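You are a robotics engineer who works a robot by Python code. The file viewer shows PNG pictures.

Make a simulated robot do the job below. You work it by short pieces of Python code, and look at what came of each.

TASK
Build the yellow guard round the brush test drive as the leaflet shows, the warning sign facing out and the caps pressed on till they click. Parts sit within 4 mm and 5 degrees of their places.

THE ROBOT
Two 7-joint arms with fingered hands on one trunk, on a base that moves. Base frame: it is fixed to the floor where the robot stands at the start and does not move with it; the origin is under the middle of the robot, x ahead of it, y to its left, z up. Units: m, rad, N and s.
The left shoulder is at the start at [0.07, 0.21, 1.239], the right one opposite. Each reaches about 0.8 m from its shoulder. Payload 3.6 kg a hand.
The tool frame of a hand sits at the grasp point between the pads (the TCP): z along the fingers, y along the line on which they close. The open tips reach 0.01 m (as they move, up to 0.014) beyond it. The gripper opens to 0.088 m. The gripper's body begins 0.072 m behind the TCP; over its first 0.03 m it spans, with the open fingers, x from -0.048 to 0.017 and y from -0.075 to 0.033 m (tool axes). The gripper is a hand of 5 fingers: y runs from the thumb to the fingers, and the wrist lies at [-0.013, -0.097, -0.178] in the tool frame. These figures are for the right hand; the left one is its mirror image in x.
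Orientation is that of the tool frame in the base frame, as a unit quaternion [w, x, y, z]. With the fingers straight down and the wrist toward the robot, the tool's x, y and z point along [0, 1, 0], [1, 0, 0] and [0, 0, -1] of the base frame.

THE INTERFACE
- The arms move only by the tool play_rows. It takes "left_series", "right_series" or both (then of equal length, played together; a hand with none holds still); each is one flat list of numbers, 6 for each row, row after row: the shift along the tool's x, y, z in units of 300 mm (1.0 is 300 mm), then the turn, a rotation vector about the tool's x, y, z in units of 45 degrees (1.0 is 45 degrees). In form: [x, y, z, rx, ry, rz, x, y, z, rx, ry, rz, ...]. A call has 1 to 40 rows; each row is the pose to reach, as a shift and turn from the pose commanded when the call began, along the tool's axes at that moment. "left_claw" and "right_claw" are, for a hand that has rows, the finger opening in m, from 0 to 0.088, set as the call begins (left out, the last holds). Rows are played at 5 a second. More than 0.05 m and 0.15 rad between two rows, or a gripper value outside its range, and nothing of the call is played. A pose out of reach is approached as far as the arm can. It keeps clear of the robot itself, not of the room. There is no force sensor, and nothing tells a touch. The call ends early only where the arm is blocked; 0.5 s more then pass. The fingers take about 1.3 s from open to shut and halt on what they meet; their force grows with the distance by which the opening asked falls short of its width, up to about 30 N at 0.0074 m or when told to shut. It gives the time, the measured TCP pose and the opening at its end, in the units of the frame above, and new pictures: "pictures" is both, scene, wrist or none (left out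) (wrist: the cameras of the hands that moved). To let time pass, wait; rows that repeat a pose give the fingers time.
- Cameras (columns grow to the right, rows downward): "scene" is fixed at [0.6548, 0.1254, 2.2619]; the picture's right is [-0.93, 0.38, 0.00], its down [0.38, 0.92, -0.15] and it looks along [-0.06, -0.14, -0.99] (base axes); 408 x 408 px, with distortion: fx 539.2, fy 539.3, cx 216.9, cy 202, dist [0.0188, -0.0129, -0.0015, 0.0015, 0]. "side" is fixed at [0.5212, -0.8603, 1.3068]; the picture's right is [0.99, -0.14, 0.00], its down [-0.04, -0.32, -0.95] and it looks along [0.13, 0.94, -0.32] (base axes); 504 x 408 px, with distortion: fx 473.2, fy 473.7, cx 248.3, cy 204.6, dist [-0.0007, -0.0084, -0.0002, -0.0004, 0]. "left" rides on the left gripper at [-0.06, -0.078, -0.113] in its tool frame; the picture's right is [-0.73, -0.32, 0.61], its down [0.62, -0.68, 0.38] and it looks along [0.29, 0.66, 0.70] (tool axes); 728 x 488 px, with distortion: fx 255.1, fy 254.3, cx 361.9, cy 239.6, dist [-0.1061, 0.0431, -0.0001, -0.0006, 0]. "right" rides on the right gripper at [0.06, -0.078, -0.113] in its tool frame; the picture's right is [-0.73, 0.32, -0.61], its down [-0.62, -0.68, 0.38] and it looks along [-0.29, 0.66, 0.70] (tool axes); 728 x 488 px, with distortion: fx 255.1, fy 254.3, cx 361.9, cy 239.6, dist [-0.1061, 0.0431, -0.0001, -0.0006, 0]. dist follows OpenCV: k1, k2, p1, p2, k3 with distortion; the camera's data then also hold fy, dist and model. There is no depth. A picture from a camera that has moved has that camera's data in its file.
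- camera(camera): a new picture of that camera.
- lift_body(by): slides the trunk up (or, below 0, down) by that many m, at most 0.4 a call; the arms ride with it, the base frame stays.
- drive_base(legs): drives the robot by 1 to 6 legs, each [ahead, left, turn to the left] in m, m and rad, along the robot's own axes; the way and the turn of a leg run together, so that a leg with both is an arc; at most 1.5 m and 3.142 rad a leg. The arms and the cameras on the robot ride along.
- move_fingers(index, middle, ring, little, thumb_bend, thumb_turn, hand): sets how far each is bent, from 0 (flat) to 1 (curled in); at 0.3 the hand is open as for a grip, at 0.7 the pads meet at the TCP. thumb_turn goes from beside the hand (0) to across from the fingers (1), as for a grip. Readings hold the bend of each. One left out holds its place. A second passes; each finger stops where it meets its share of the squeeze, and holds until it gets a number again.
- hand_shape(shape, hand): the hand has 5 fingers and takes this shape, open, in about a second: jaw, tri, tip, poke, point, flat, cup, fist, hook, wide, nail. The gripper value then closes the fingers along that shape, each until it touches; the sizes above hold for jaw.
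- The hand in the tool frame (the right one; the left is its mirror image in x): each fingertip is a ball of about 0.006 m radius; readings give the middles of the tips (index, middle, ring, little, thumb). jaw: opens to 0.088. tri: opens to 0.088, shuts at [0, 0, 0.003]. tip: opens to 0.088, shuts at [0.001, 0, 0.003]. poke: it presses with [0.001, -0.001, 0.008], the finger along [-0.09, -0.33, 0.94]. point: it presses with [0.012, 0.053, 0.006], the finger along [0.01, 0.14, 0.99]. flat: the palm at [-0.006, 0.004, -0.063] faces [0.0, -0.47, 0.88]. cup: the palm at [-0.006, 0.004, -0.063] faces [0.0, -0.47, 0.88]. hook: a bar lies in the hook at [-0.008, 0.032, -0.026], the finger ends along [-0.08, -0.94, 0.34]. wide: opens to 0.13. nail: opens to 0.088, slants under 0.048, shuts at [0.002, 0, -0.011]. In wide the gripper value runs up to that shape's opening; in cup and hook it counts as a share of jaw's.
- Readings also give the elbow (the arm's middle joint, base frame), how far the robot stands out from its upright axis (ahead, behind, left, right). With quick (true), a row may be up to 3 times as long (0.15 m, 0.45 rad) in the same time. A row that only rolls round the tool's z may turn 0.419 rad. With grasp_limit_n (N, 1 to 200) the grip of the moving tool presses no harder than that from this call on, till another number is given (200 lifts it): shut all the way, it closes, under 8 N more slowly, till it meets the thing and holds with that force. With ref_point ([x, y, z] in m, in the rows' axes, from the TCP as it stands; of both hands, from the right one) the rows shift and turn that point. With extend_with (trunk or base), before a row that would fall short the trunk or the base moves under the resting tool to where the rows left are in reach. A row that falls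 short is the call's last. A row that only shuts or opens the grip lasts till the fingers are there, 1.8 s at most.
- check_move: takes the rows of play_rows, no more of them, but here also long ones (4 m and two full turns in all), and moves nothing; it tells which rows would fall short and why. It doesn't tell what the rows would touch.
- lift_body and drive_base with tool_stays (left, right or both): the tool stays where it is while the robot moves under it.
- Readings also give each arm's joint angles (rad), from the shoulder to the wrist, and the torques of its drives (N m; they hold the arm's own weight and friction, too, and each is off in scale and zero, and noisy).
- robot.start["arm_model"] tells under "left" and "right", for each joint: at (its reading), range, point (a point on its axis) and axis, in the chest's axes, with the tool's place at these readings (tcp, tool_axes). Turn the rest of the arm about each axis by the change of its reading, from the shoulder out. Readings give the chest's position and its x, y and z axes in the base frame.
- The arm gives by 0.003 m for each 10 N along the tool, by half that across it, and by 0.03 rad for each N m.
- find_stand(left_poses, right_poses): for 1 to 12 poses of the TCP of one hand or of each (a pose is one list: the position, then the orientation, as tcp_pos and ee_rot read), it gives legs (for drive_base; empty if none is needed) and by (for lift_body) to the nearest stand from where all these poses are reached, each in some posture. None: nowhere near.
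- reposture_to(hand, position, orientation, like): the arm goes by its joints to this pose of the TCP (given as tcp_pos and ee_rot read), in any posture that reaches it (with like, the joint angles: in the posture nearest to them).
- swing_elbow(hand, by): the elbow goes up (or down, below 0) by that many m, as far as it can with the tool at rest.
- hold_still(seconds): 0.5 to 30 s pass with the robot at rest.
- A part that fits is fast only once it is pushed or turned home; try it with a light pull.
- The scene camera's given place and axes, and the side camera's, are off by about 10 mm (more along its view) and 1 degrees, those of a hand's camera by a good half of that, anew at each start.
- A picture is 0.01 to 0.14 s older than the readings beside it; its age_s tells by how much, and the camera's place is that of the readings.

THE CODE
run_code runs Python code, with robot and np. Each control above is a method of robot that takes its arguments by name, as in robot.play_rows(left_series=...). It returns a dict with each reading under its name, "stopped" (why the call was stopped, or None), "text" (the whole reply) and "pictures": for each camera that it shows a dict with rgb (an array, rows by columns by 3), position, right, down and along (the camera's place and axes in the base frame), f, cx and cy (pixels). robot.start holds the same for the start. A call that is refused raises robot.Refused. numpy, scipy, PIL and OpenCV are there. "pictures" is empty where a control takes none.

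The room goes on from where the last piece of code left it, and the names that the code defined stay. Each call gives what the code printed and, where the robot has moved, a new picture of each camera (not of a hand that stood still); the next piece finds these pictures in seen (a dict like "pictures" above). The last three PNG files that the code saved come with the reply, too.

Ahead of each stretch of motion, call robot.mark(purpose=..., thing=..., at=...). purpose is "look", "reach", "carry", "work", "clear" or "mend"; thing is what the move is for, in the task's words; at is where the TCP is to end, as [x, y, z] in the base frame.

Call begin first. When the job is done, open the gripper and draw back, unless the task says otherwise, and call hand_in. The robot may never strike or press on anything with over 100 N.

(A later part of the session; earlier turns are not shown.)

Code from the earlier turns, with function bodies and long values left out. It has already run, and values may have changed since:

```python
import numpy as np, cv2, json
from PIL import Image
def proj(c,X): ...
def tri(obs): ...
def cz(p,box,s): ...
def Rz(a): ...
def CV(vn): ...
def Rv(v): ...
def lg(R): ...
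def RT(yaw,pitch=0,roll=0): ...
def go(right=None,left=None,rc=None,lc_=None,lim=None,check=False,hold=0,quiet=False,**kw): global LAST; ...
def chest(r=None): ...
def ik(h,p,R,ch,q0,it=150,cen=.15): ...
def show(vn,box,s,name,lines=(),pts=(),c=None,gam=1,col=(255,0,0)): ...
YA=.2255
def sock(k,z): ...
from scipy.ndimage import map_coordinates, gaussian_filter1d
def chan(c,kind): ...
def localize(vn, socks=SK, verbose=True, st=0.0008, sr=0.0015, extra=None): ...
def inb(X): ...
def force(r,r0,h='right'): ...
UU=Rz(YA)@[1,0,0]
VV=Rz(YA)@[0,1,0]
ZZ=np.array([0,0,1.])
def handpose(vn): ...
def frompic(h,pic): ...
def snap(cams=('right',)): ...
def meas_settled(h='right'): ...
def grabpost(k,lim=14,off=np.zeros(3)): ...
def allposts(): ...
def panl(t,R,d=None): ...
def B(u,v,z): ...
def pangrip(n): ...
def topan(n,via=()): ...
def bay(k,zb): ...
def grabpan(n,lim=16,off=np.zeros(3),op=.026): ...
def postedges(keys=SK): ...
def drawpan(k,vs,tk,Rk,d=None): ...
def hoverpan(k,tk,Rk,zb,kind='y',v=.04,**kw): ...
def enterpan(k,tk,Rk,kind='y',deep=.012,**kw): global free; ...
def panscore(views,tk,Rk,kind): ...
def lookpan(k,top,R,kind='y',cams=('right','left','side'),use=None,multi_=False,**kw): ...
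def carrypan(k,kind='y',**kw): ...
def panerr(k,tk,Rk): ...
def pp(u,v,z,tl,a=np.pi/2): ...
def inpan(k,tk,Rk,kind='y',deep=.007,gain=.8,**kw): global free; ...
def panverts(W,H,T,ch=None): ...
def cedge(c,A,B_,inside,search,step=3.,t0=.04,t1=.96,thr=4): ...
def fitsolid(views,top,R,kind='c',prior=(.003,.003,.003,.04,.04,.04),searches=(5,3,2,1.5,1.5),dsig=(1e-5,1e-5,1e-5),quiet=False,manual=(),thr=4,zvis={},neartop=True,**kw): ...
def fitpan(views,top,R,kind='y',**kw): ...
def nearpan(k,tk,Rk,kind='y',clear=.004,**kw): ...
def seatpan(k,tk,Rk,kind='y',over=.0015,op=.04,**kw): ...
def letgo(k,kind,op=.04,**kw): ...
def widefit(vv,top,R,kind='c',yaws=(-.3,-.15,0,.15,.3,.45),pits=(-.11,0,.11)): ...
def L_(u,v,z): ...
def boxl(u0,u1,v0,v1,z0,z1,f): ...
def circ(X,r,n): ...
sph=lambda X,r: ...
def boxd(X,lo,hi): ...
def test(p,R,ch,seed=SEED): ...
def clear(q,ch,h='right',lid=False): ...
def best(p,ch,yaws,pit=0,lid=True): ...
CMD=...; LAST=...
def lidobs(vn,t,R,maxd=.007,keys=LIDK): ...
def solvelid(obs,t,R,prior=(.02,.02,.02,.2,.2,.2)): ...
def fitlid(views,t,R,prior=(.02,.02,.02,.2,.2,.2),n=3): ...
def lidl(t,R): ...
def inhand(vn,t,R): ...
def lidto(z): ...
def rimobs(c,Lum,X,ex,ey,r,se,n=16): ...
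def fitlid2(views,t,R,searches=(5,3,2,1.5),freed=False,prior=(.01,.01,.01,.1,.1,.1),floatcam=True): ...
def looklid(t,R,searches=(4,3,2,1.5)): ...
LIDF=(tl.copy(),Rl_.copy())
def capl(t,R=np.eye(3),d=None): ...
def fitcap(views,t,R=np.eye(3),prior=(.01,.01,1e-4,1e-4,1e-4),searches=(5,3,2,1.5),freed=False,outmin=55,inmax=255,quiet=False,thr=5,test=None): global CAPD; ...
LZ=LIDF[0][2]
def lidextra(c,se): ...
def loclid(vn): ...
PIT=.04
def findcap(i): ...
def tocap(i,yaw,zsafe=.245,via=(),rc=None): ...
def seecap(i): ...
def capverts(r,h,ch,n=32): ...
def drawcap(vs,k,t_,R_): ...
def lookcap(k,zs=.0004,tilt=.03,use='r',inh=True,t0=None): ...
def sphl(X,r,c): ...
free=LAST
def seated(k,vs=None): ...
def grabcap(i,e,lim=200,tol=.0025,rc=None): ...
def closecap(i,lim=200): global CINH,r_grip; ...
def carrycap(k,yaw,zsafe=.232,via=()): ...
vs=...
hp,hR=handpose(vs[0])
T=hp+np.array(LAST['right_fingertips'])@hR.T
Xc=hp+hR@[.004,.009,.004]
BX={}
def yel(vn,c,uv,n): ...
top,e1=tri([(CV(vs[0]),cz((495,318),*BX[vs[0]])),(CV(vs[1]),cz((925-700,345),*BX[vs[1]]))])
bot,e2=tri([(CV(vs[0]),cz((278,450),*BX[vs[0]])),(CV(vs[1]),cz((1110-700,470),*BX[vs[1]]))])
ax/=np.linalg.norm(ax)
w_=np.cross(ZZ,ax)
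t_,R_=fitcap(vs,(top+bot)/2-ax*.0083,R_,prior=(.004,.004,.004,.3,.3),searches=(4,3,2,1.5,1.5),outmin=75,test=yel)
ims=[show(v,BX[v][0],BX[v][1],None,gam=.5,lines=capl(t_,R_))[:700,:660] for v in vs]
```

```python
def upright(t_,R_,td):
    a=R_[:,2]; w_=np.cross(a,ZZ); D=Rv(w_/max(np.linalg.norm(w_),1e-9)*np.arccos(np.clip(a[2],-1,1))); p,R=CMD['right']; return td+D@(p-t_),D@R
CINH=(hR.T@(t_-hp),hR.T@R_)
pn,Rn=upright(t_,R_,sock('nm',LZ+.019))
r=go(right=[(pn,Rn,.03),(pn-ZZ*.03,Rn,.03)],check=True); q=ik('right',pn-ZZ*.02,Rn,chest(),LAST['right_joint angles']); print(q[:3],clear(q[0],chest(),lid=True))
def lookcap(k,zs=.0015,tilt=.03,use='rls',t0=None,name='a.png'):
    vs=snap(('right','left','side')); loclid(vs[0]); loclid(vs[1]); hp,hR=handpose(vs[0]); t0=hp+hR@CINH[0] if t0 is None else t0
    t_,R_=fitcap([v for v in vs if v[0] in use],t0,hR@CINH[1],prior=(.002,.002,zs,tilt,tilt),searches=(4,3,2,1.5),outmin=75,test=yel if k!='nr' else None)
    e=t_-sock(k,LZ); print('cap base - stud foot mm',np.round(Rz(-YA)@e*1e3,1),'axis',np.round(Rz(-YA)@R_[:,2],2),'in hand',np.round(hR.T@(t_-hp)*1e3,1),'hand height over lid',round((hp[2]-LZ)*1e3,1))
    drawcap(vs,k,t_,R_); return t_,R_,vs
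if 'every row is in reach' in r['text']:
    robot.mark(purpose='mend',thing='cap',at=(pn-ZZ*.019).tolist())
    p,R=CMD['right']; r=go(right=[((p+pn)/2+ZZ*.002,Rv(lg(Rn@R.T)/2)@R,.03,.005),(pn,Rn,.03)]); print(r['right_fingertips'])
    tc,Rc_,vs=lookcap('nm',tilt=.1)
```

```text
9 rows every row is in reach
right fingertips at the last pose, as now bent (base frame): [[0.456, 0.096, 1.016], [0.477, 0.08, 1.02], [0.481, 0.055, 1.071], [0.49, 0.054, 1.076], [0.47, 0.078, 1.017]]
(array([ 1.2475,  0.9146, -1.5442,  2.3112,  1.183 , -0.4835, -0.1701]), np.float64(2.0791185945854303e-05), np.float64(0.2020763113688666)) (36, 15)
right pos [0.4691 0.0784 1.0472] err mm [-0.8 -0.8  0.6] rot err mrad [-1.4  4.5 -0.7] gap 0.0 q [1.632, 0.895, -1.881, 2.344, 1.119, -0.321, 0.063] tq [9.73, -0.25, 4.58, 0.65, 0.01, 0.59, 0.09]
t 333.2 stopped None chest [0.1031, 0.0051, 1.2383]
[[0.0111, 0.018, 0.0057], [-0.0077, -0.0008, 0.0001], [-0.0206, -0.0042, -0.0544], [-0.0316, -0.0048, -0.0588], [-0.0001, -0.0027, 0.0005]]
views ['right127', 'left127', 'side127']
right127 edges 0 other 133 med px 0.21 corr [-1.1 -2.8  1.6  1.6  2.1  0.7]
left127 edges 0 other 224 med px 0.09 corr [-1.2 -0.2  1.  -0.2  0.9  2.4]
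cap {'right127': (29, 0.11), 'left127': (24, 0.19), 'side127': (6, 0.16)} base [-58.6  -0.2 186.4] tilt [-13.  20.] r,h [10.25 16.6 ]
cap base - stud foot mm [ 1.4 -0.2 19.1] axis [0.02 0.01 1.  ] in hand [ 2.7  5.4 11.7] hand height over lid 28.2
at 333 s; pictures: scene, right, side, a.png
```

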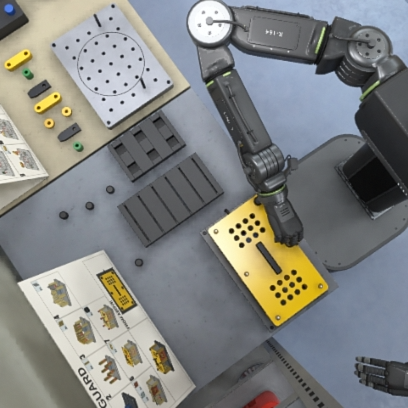

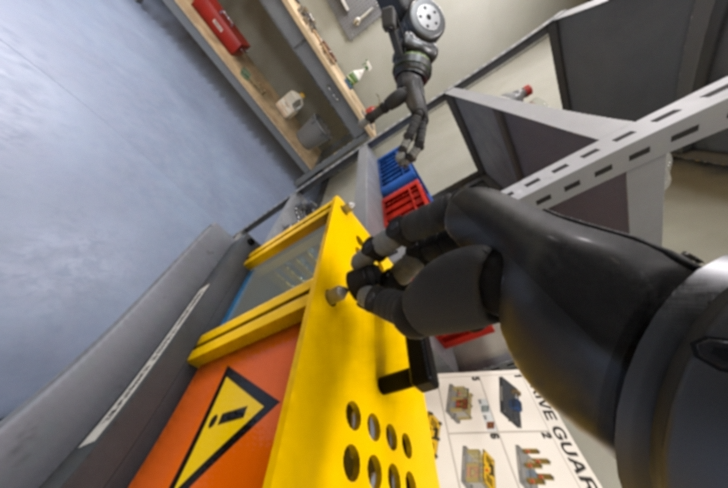

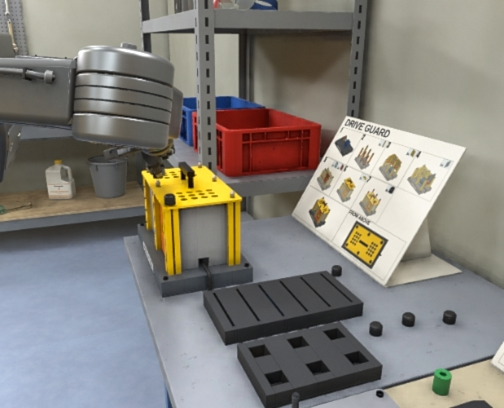

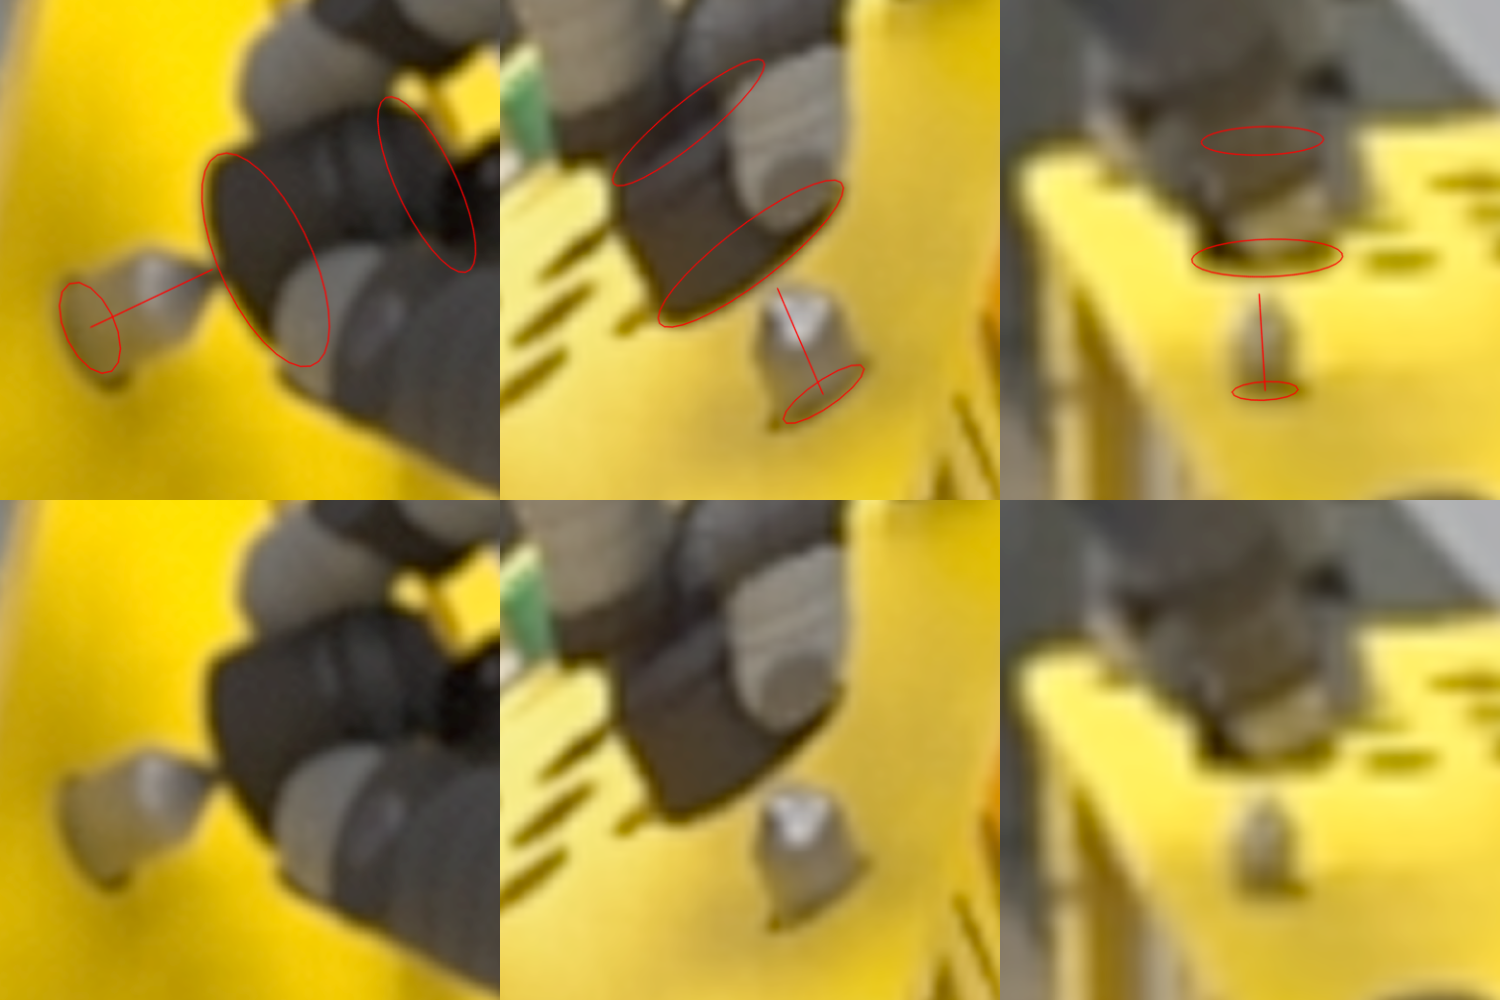

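```python
def pushcap(k,tc,over=.003):
    global free,CINH,p_touch
    free=LAST; p,R=CMD['right']; e=tc-sock(k,LZ); p1=p-e*[.85,.85,0]; p_touch=p1-ZZ*e[2]
    robot.mark(purpose='work',thing='cap',at=p_touch.tolist())
    r=go(right=[(p1-ZZ*max(.001,e[2]-.016),R,.01,.001),(p_touch-ZZ*over,R,.016)]); print(r['right_fingertips'],'force',force(r,free))
    return lookcap(k,zs=.002)
hp,hR=handpose(vs[0]); CINH=(hR.T@(tc-hp),hR.T@Rc_)
tc,Rc_,vs=pushcap('nm',tc)
```

```text
right pos [0.4698 0.0789 1.0294] err mm [ 1.1 -0.2  4.9] rot err mrad [ 7.1 -1.4  1.1] gap 0.0 q [1.553, 0.895, -1.871, 2.328, 1.035, -0.311, 0.073] tq [6.73, -0.34, 2.11, 0.39, 0.11, -0.38, 0.11]
t 335.3 stopped None chest [0.102, 0.0034, 1.238]
[[0.0111, 0.018, 0.0057], [-0.0077, -0.0008, 0.0001], [-0.0206, -0.0042, -0.0544], [-0.0316, -0.0048, -0.0588], [-0.0006, -0.0003, 0.0005]] force [-0.5  0.8 -7.4]
views ['right128', 'left128', 'side128']
right128 edges 0 other 171 med px 0.15 corr [-0.2 -2.4  1.2  1.1  2.5 -1.1]
left128 edges 0 other 226 med px 0.08 corr [-0.2 -0.6  0.9 -1.1 -0.5  1.1]
cap {'right128': (30, 0.12), 'left128': (27, 0.19), 'side128': (9, 0.19)} base [-59.4  -0.2 168.3] tilt [-10.   5.] r,h [10.25 16.6 ]
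cap base - stud foot mm [ 0.6 -0.2  1. ] axis [0.   0.01 1.  ] in hand [ 2.4  6.  11.6] hand height over lid 9.7
at 335 s; pictures: scene, right, side, a.png
```

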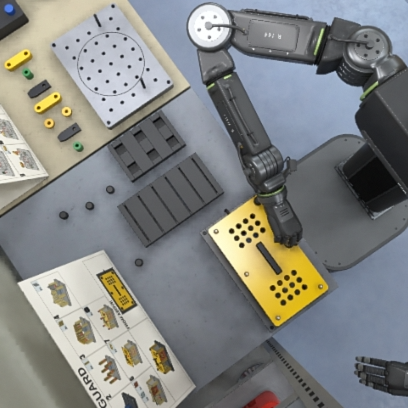

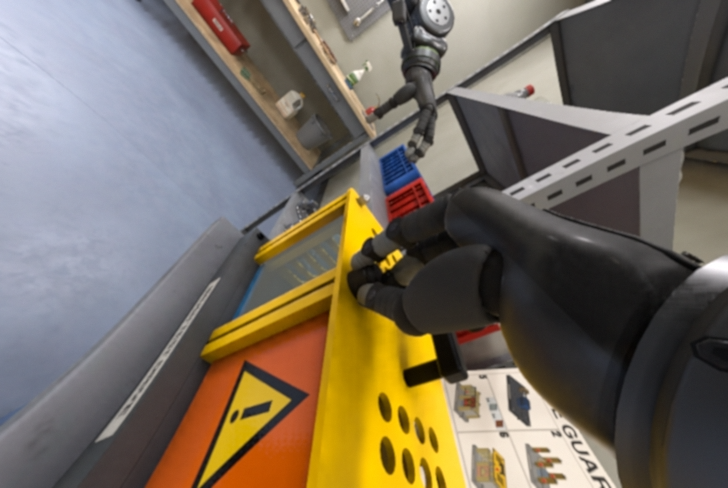

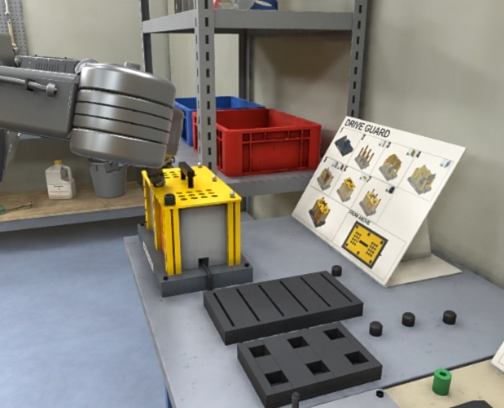

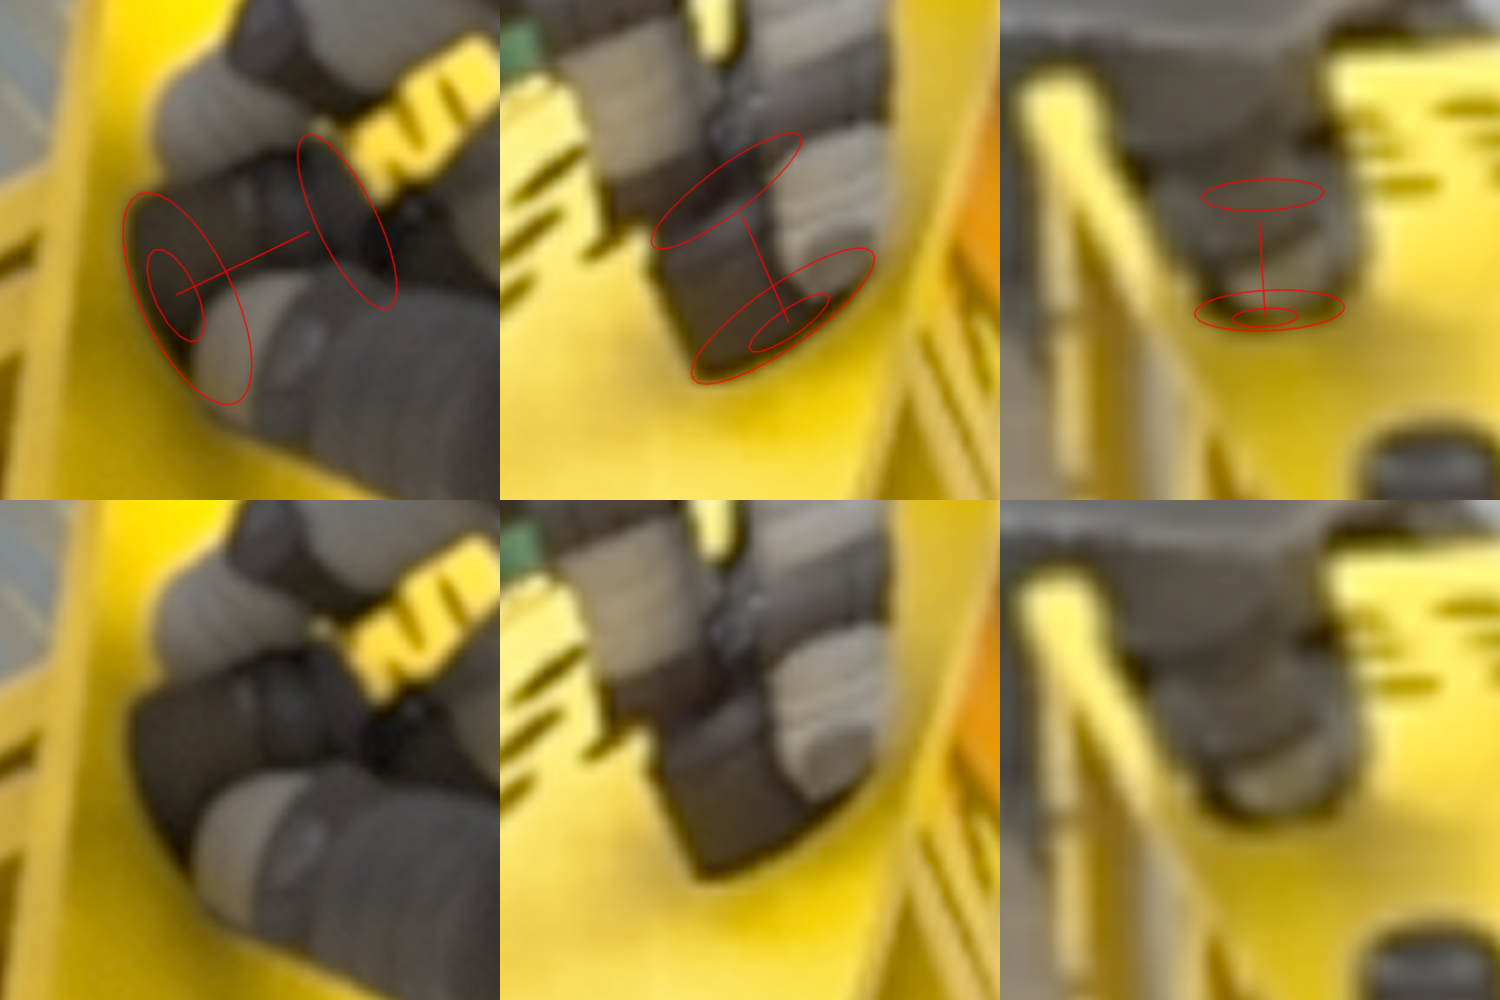

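```python
def lidnow(vs):
    localize(vs[1],socks=[],extra=postedges(),verbose=False); return fitlid2(vs[1:3],*LIDF,searches=(3,2,1.5))
def homecap(k,press=.008,pull=.005):
    R=CMD['right'][1]
    r=go(right=[(p_touch-ZZ*press,R,.012)]); print(r['right_fingertips'],'force',force(r,free)); lookcap(k,zs=.002); __import__('shutil').copy('a.png','b.png')
    r=go(right=[(p_touch+ZZ*pull,R,.016)]); print(r['right_fingertips'],'force',force(r,free))
    out=lookcap(k,zs=.002); lidnow(out[2]); return out
tc,Rc_,vs=homecap('nm')
```

```text
right pos [0.4668 0.0785 1.0271] err mm [-1.9 -0.6  7.6] rot err mrad [13.5 -0.7 -0.1] gap 0.0 q [1.538, 0.901, -1.866, 2.328, 1.021, -0.305, 0.077] tq [4.58, -0.85, 0.03, 0.41, 0.22, -1.2, 0.06]
t 336.6 stopped None chest [0.1017, 0.003, 1.238]
[[0.0129, 0.0183, 0.0057], [-0.0085, -0.0036, -0.0016], [-0.0206, -0.0042, -0.0544], [-0.0316, -0.0048, -0.0588], [-0.0001, 0.0011, -0.0002]] force [ -1.4   1.7 -13.4]
views ['right129', 'left129', 'side129']
right129 edges 0 other 178 med px 0.14 corr [-1.9  0.4 -2.1  6.8 -3.  -4.5]
left129 edges 0 other 207 med px 0.20 corr [ 5.5 -3.6 -1.  -2.6 -2.4 -3.9]
cap {'right129': (7, 0.23), 'left129': (6, 0.73), 'side129': (6, 0.87)} base [-64.1  -4.  167.3] tilt [-7. 14.] r,h [10.25 16.6 ]
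cap base - stud foot mm [-4.1 -4.  -0. ] axis [0.01 0.01 1.  ] in hand [1.5 7.8 9.8] hand height over lid 6.2
right pos [0.4683 0.0781 1.0334] err mm [-0.4 -1.   0.9] rot err mrad [ 1.1  2.5 -0.7] gap 0.0 q [1.578, 0.89, -1.89, 2.328, 1.028, -0.305, 0.096] tq [10.58, -0.57, 5.1, 0.88, -0.02, 0.84, 0.07]
t 338.7 stopped None chest [0.1029, 0.0065, 1.2397]
[[0.0075, 0.0016, 0.0036], [-0.0083, -0.0054, -0.0012], [-0.0214, -0.0053, -0.0503], [-0.0311, -0.0051, -0.0555], [0.0003, 0.0063, -0.0008]] force [-0.   0.3  1.6]
views ['right130', 'left130', 'side130']
right130 edges 0 other 183 med px 0.19 corr [-1.6 -0.1 -2.8  6.7 -1.2 -7.9]
left130 edges 0 other 222 med px 0.18 corr [ 5.3 -3.1 -1.8 -3.8 -4.8 -4.7]
cap {'right130': (26, 0.18), 'left130': (29, 0.76), 'side130': (6, 0.77)} base [-57.1   2.7 171.5] tilt [-77.  -2.] r,h [10.25 16.6 ]
cap base - stud foot mm [2.9 2.7 4.2] axis [-0.    0.08  1.  ] in hand [-0.3 11.1 15.1] hand height over lid 13.6
lid {'left130': (247, 0.11), 'side130': (110, 0.36)} cam [-0.  0.  0.  0. -0.  0.] dims [  5.75   6.55  75.   135.  ]
 centre [  1.5   2.3 167.7] tilt (U,V,z) mrad [  1.4   4.5 -12.7] holes-studs mm {'nr': (0.0, 3.1, 4.5), 'nl': (3.0, 3.0, 4.8), 'fr': (0.1, 1.6, 3.9), 'fl': (3.1, 1.5, 4.3)}
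at 339 s; pictures: scene, right, side, b.png, a.png
```

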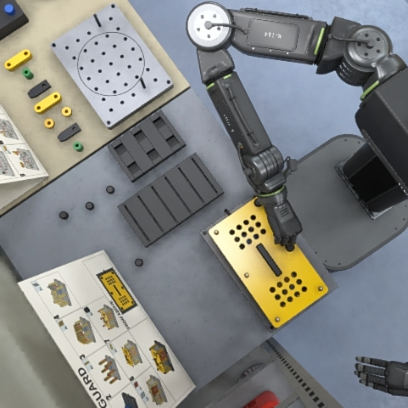

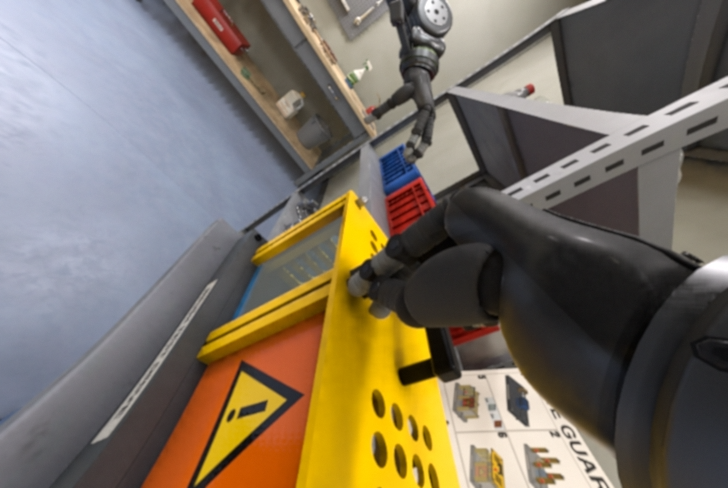

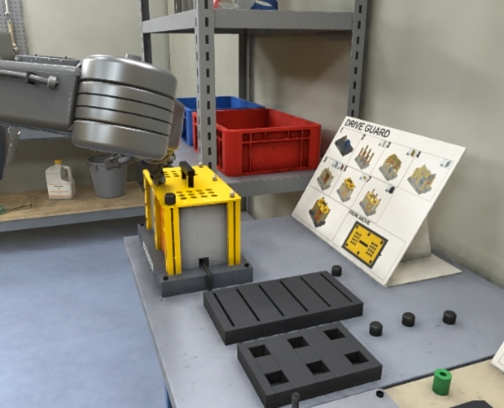

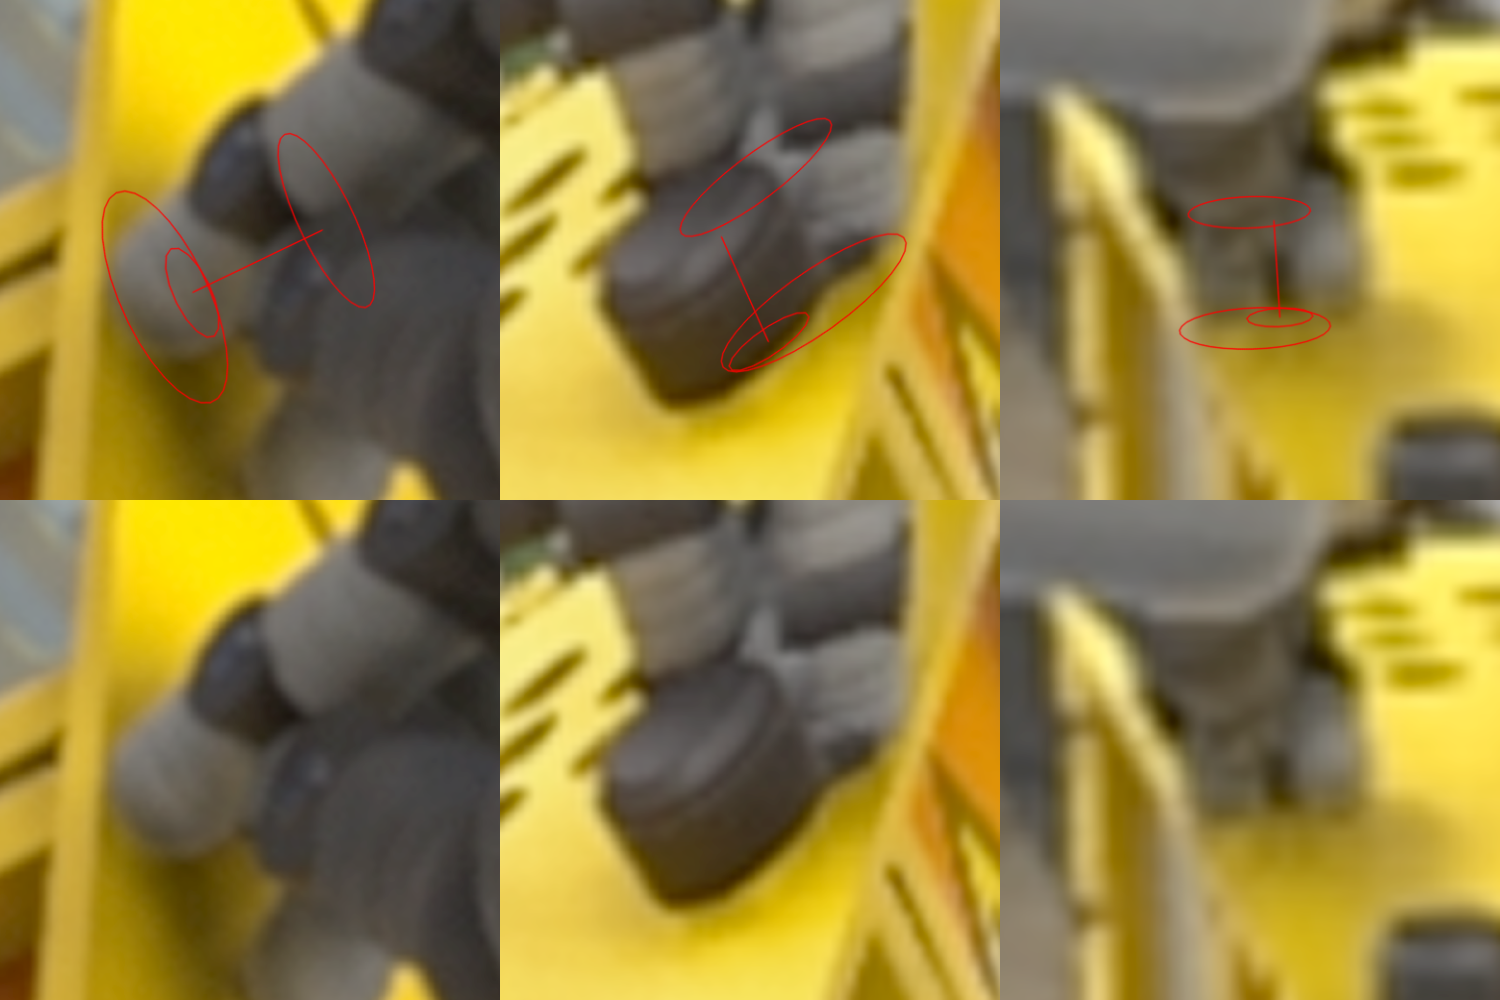

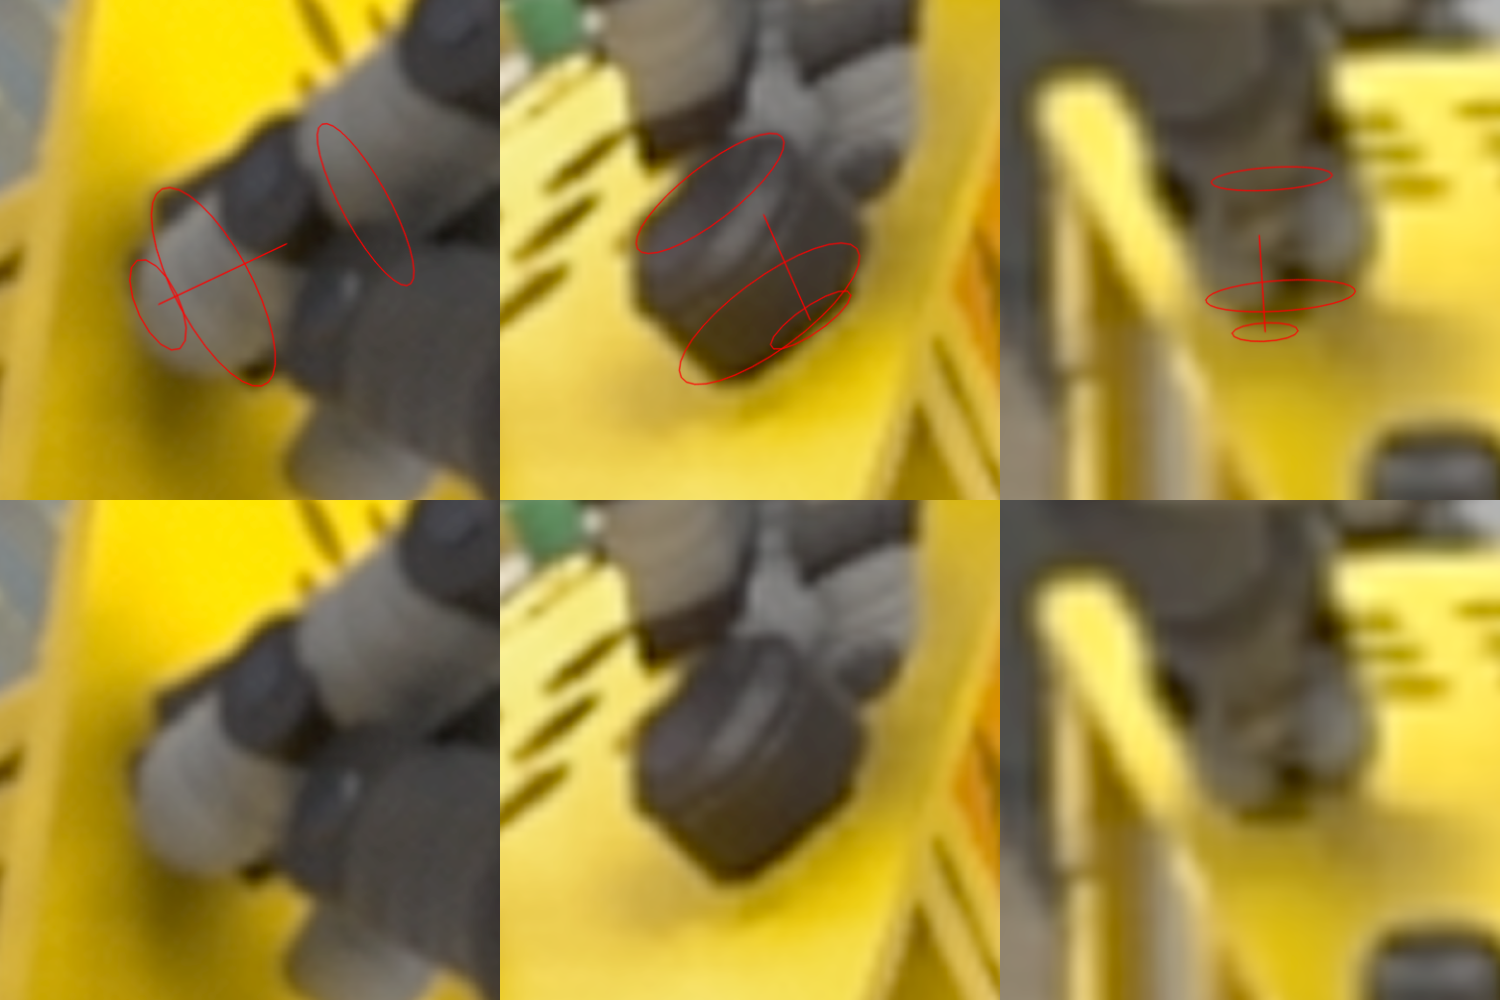

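```python
p,R=CMD['right']; hp,hR=handpose(vs[0]); d=hp+hR@[0,.0063,-.0008]-(tc+ZZ*.008); print(np.round(Rz(-YA)@d*1e3,1),np.round(Rz(-YA)@R[:,1],2))
yh=R[:,1]*[1,1,0]; yh/=np.linalg.norm(yh)
robot.mark(purpose='mend',thing='cap',at=(sock('nm',LZ+.045)).tolist())
r=go(right=[(p-yh*.009,R,.015,.003),(p-yh*.011+ZZ*.025,R,.04)]); print(r['right_fingertips'])
vs=snap(('right','left','side','scene')); localize(vs[1],socks=[],extra=postedges()); tl,Rl_,x=fitlid2(vs[1:],*LIDF,searches=(3,2,1.5)); loclid(vs[0])
t_,R_=fitcap(vs[:3],sock('nm',LZ+.001),prior=(.002,.002,.003,.1,.1),searches=(4,3,2,1.5),outmin=75,test=yel); drawcap(vs[:3],'nm',t_,R_)
```

```text
[ -4.4 -10.1   4.4] [0.02 0.93 0.37]
right pos [0.4698 0.0693 1.0584] err mm [-1.1  1.   0.9] rot err mrad [ 3.3  3.  -2.4] gap 0.0 q [1.721, 0.927, -1.953, 2.358, 1.199, -0.278, 0.007] tq [9.89, -0.61, 4.29, 0.61, 0.08, 0.62, 0.09]
t 340.9 stopped None chest [0.1031, 0.007, 1.2398]
[[0.0081, 0.0009, 0.0026], [-0.0072, -0.004, -0.0021], [-0.0214, -0.0053, -0.0503], [-0.0298, -0.0058, -0.0559], [0.0011, 0.0076, -0.0015]]
views ['right131', 'left131', 'side131', 'scene131']
left131 edges 0 other 44 med px 0.18 corr [-0.1  0.2 -0.1  0.7  0.3  1. ]
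lid {'left131': (275, 0.12), 'side131': (112, 0.25), 'scene131': (500, 0.17)} cam [ 0. -0. -0.  0.  0.  0.] dims [  5.75   6.55  75.   135.  ]
 centre [  0.2   0.3 167.1] tilt (U,V,z) mrad [ 1.1 -0.7 10.6] holes-studs mm {'nr': (1.5, -0.3, 3.7), 'nl': (-1.1, -0.3, 3.9), 'fr': (1.5, 1.0, 3.7), 'fl': (-1.1, 1.0, 4.0)}
right131 edges 0 other 204 med px 0.24 corr [-1.8 -3.2  1.8 -0.2  6.1  3.5]
cap {'right131': (51, 0.21), 'left131': (43, 0.22), 'side131': (21, 0.25)} base [-58.3  -0.2 171.7] tilt [-179.  134.] r,h [10.25 16.6 ]
at 342 s; pictures: scene, right, side, a.png
```

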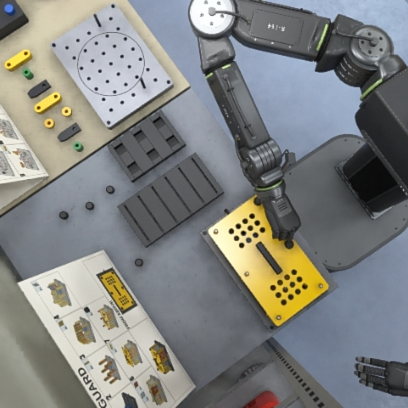

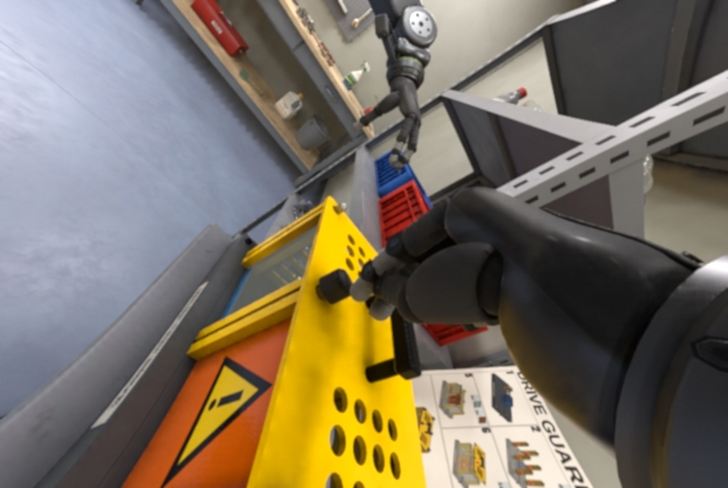

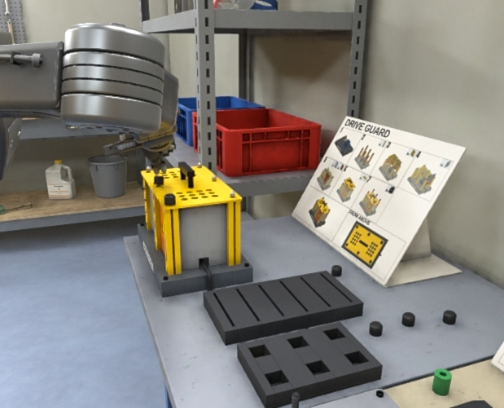

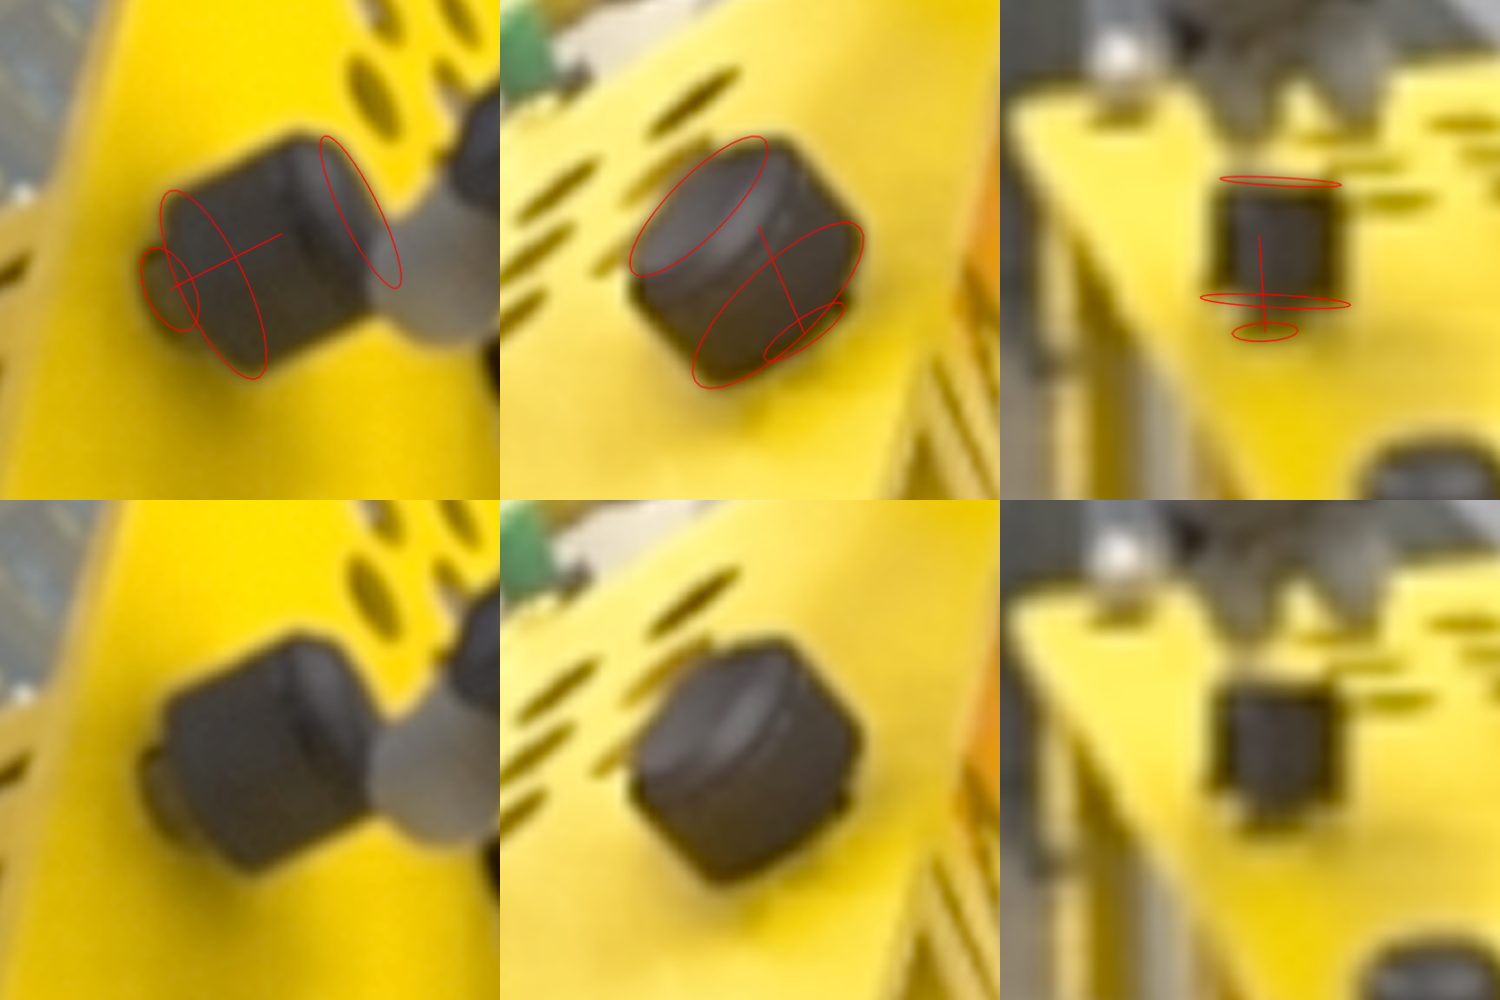

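```python
LIDF=(tl.copy(),Rl_.copy()); Rn=RT(YA+1.5,PIT); tcap,Rcap=t_,R_
# with this hand yaw the hand really stands about 3 mm further left than its reading
tgt=sock('nm',LZ+.018)+UU*.0015+VV*.001; pc=tgt-VV*.003+UU*.0005
robot.mark(purpose='mend',thing='cap',at=tgt.tolist())
r=go(right=[(pc+ZZ*.027,Rn,.04,.008),(pc+ZZ*.014,Rn,.03)],rc=.04)
def seeon(k,t_,R_):
    vs=snap(('right','left','side')); loclid(vs[0]); loclid(vs[1]); hp,hR=handpose(vs[0])
    t_,R_=fitcap(vs,t_,R_,prior=(.001,.001,.001,.05,.05),searches=(3,2,1.5),outmin=75,test=yel); drawcap(vs,k,t_,R_)
    print('hand - stud foot',np.round(Rz(-YA)@(hp-sock(k,LZ))*1e3,1)); return t_,R_,hp,hR,vs
t_,R_,hp,hR,vs=seeon('nm',tcap,Rcap)
```

```text
right pos [0.465  0.088  1.0515] err mm [-1.  -0.3  0.6] rot err mrad [ 0.4 -3.1  1.4] gap 0.0379 q [1.894, 0.627, -1.969, 2.171, 1.735, -0.574, -0.094] tq [10.76, -0.28, 4.48, -0.19, 0.07, 0.49, 0.08]
t 344.4 stopped None chest [0.1031, 0.0065, 1.2391]
views ['right132', 'left132', 'side132']
right132 edges 0 other 178 med px 0.23 corr [-0.5 -2.8  2.4  2.8  2.6  0.7]
left132 edges 0 other 209 med px 0.11 corr [-0.2  0.2 -0.3  0.7  0.1  1.5]
cap {'right132': (74, 0.23), 'left132': (32, 0.15), 'side132': (13, 0.34)} base [-58.7   0.1 171.4] tilt [-202.  142.] r,h [10.25 16.6 ]
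hand - stud foot [-1.8 -0.9 31.5]
at 344 s; pictures: scene, right, side, a.png
```

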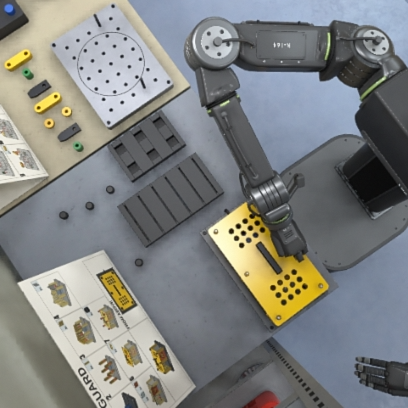

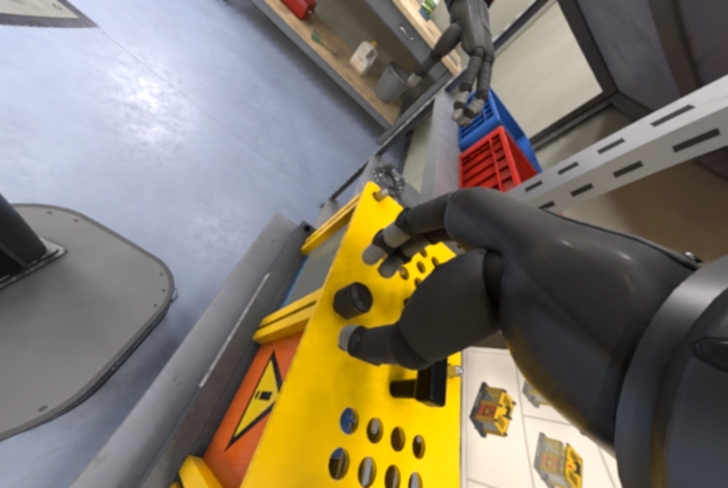

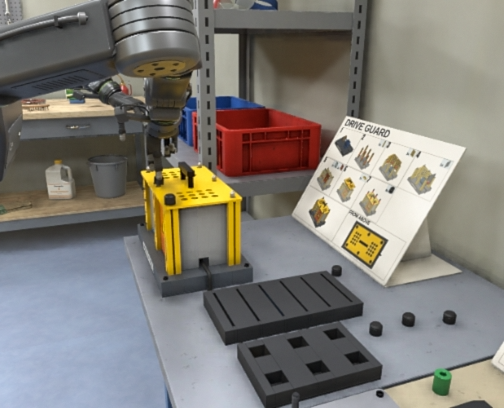

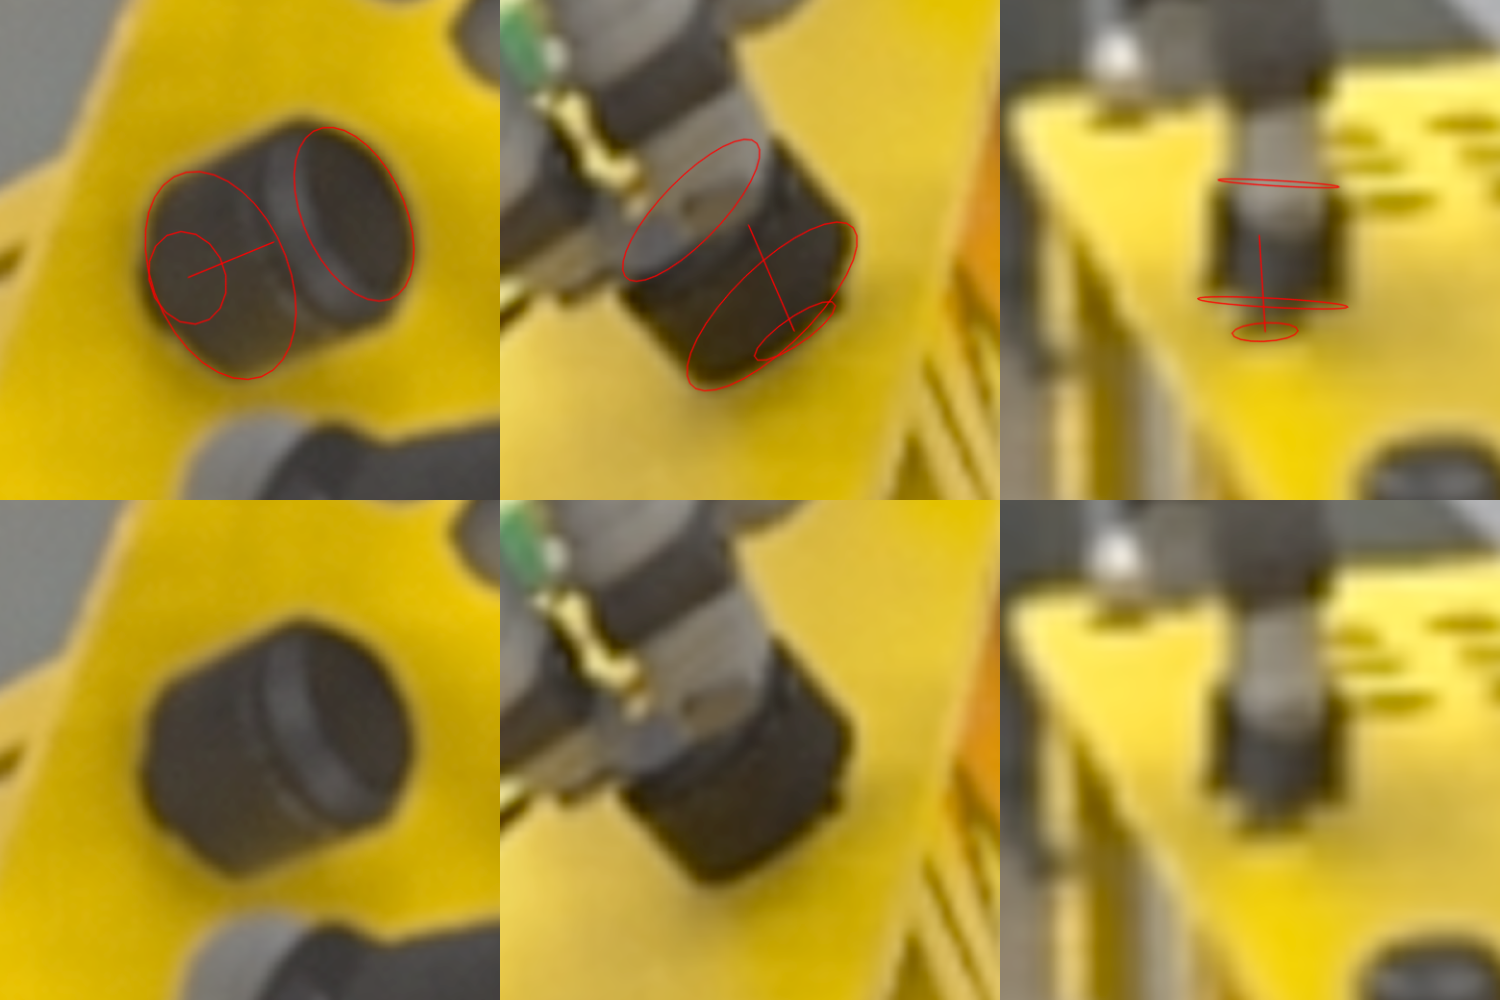

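```python
p,R=CMD['right']; d=sock('nm',LZ+.017)+UU*.001+VV*.002-hp
r=go(right=[(p+d*[1,1,.3],R,.02,.003),(p+d,R,.025)])
CLAW=.012
r=go(right=[(p+d,R,.02)],rc=CLAW); print(r['right_fingertips']); free=r
vs=snap(('right','left','side')); loclid(vs[0]); loclid(vs[1]); hp,hR=handpose(vs[0])
tc,Rc_=fitcap(vs,t_,Rv(lg(R_)*.5),prior=(.001,.001,.002,.1,.1),searches=(4,3,2,1.5),outmin=75,test=yel); drawcap(vs,'nm',tc,Rc_)
CINH=(hR.T@(tc-hp),hR.T@Rc_); print('hand - stud foot',np.round(Rz(-YA)@(hp-sock('nm',LZ))*1e3,1),CINH[0])
```

```text
right pos [0.4687 0.092  1.0385] err mm [0.6 0.3 2. ] rot err mrad [ 0.4 -3.1  1.4] gap 0.0379 q [1.864, 0.607, -1.983, 2.152, 1.698, -0.553, -0.086] tq [10.88, -0.83, 4.5, -0.45, 0.03, 0.53, 0.14]
t 345.6 stopped None chest [0.1032, 0.0066, 1.2391]
right pos [0.4676 0.0916 1.037 ] err mm [-0.5 -0.1  0.5] rot err mrad [ 0.4 -3.1  1.4] gap 0.0119 q [1.862, 0.606, -1.984, 2.152, 1.693, -0.552, -0.084] tq [11.49, -0.5, 4.68, -0.33, 0.04, 0.5, 0.11]
t 347.1 stopped None chest [0.1031, 0.0065, 1.2391]
[[0.008, 0.0137, 0.0039], [-0.0077, 0.0119, 0.0034], [-0.0211, -0.0055, -0.0508], [-0.03, -0.0072, -0.0558], [-0.0002, -0.0128, 0.0019]]
views ['right133', 'left133', 'side133']
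right133 edges 0 other 149 med px 0.19 corr [-1.2 -1.9  1.6  2.6  0.6 -2. ]
left133 edges 0 other 214 med px 0.10 corr [ 0.8 -0.2 -0.8 -0.1 -0.6  0.2]
cap {'right133': (41, 0.1), 'left133': (32, 0.15), 'side133': (10, 0.39)} base [-58.4  -0.1 171.1] tilt [-166.  -38.] r,h [10.25 16.6 ]
hand - stud foot [ 0.9  2.3 17. ] [-0.0009 -0.0029  0.0132]
at 347 s; pictures: scene, right, side, a.png
```

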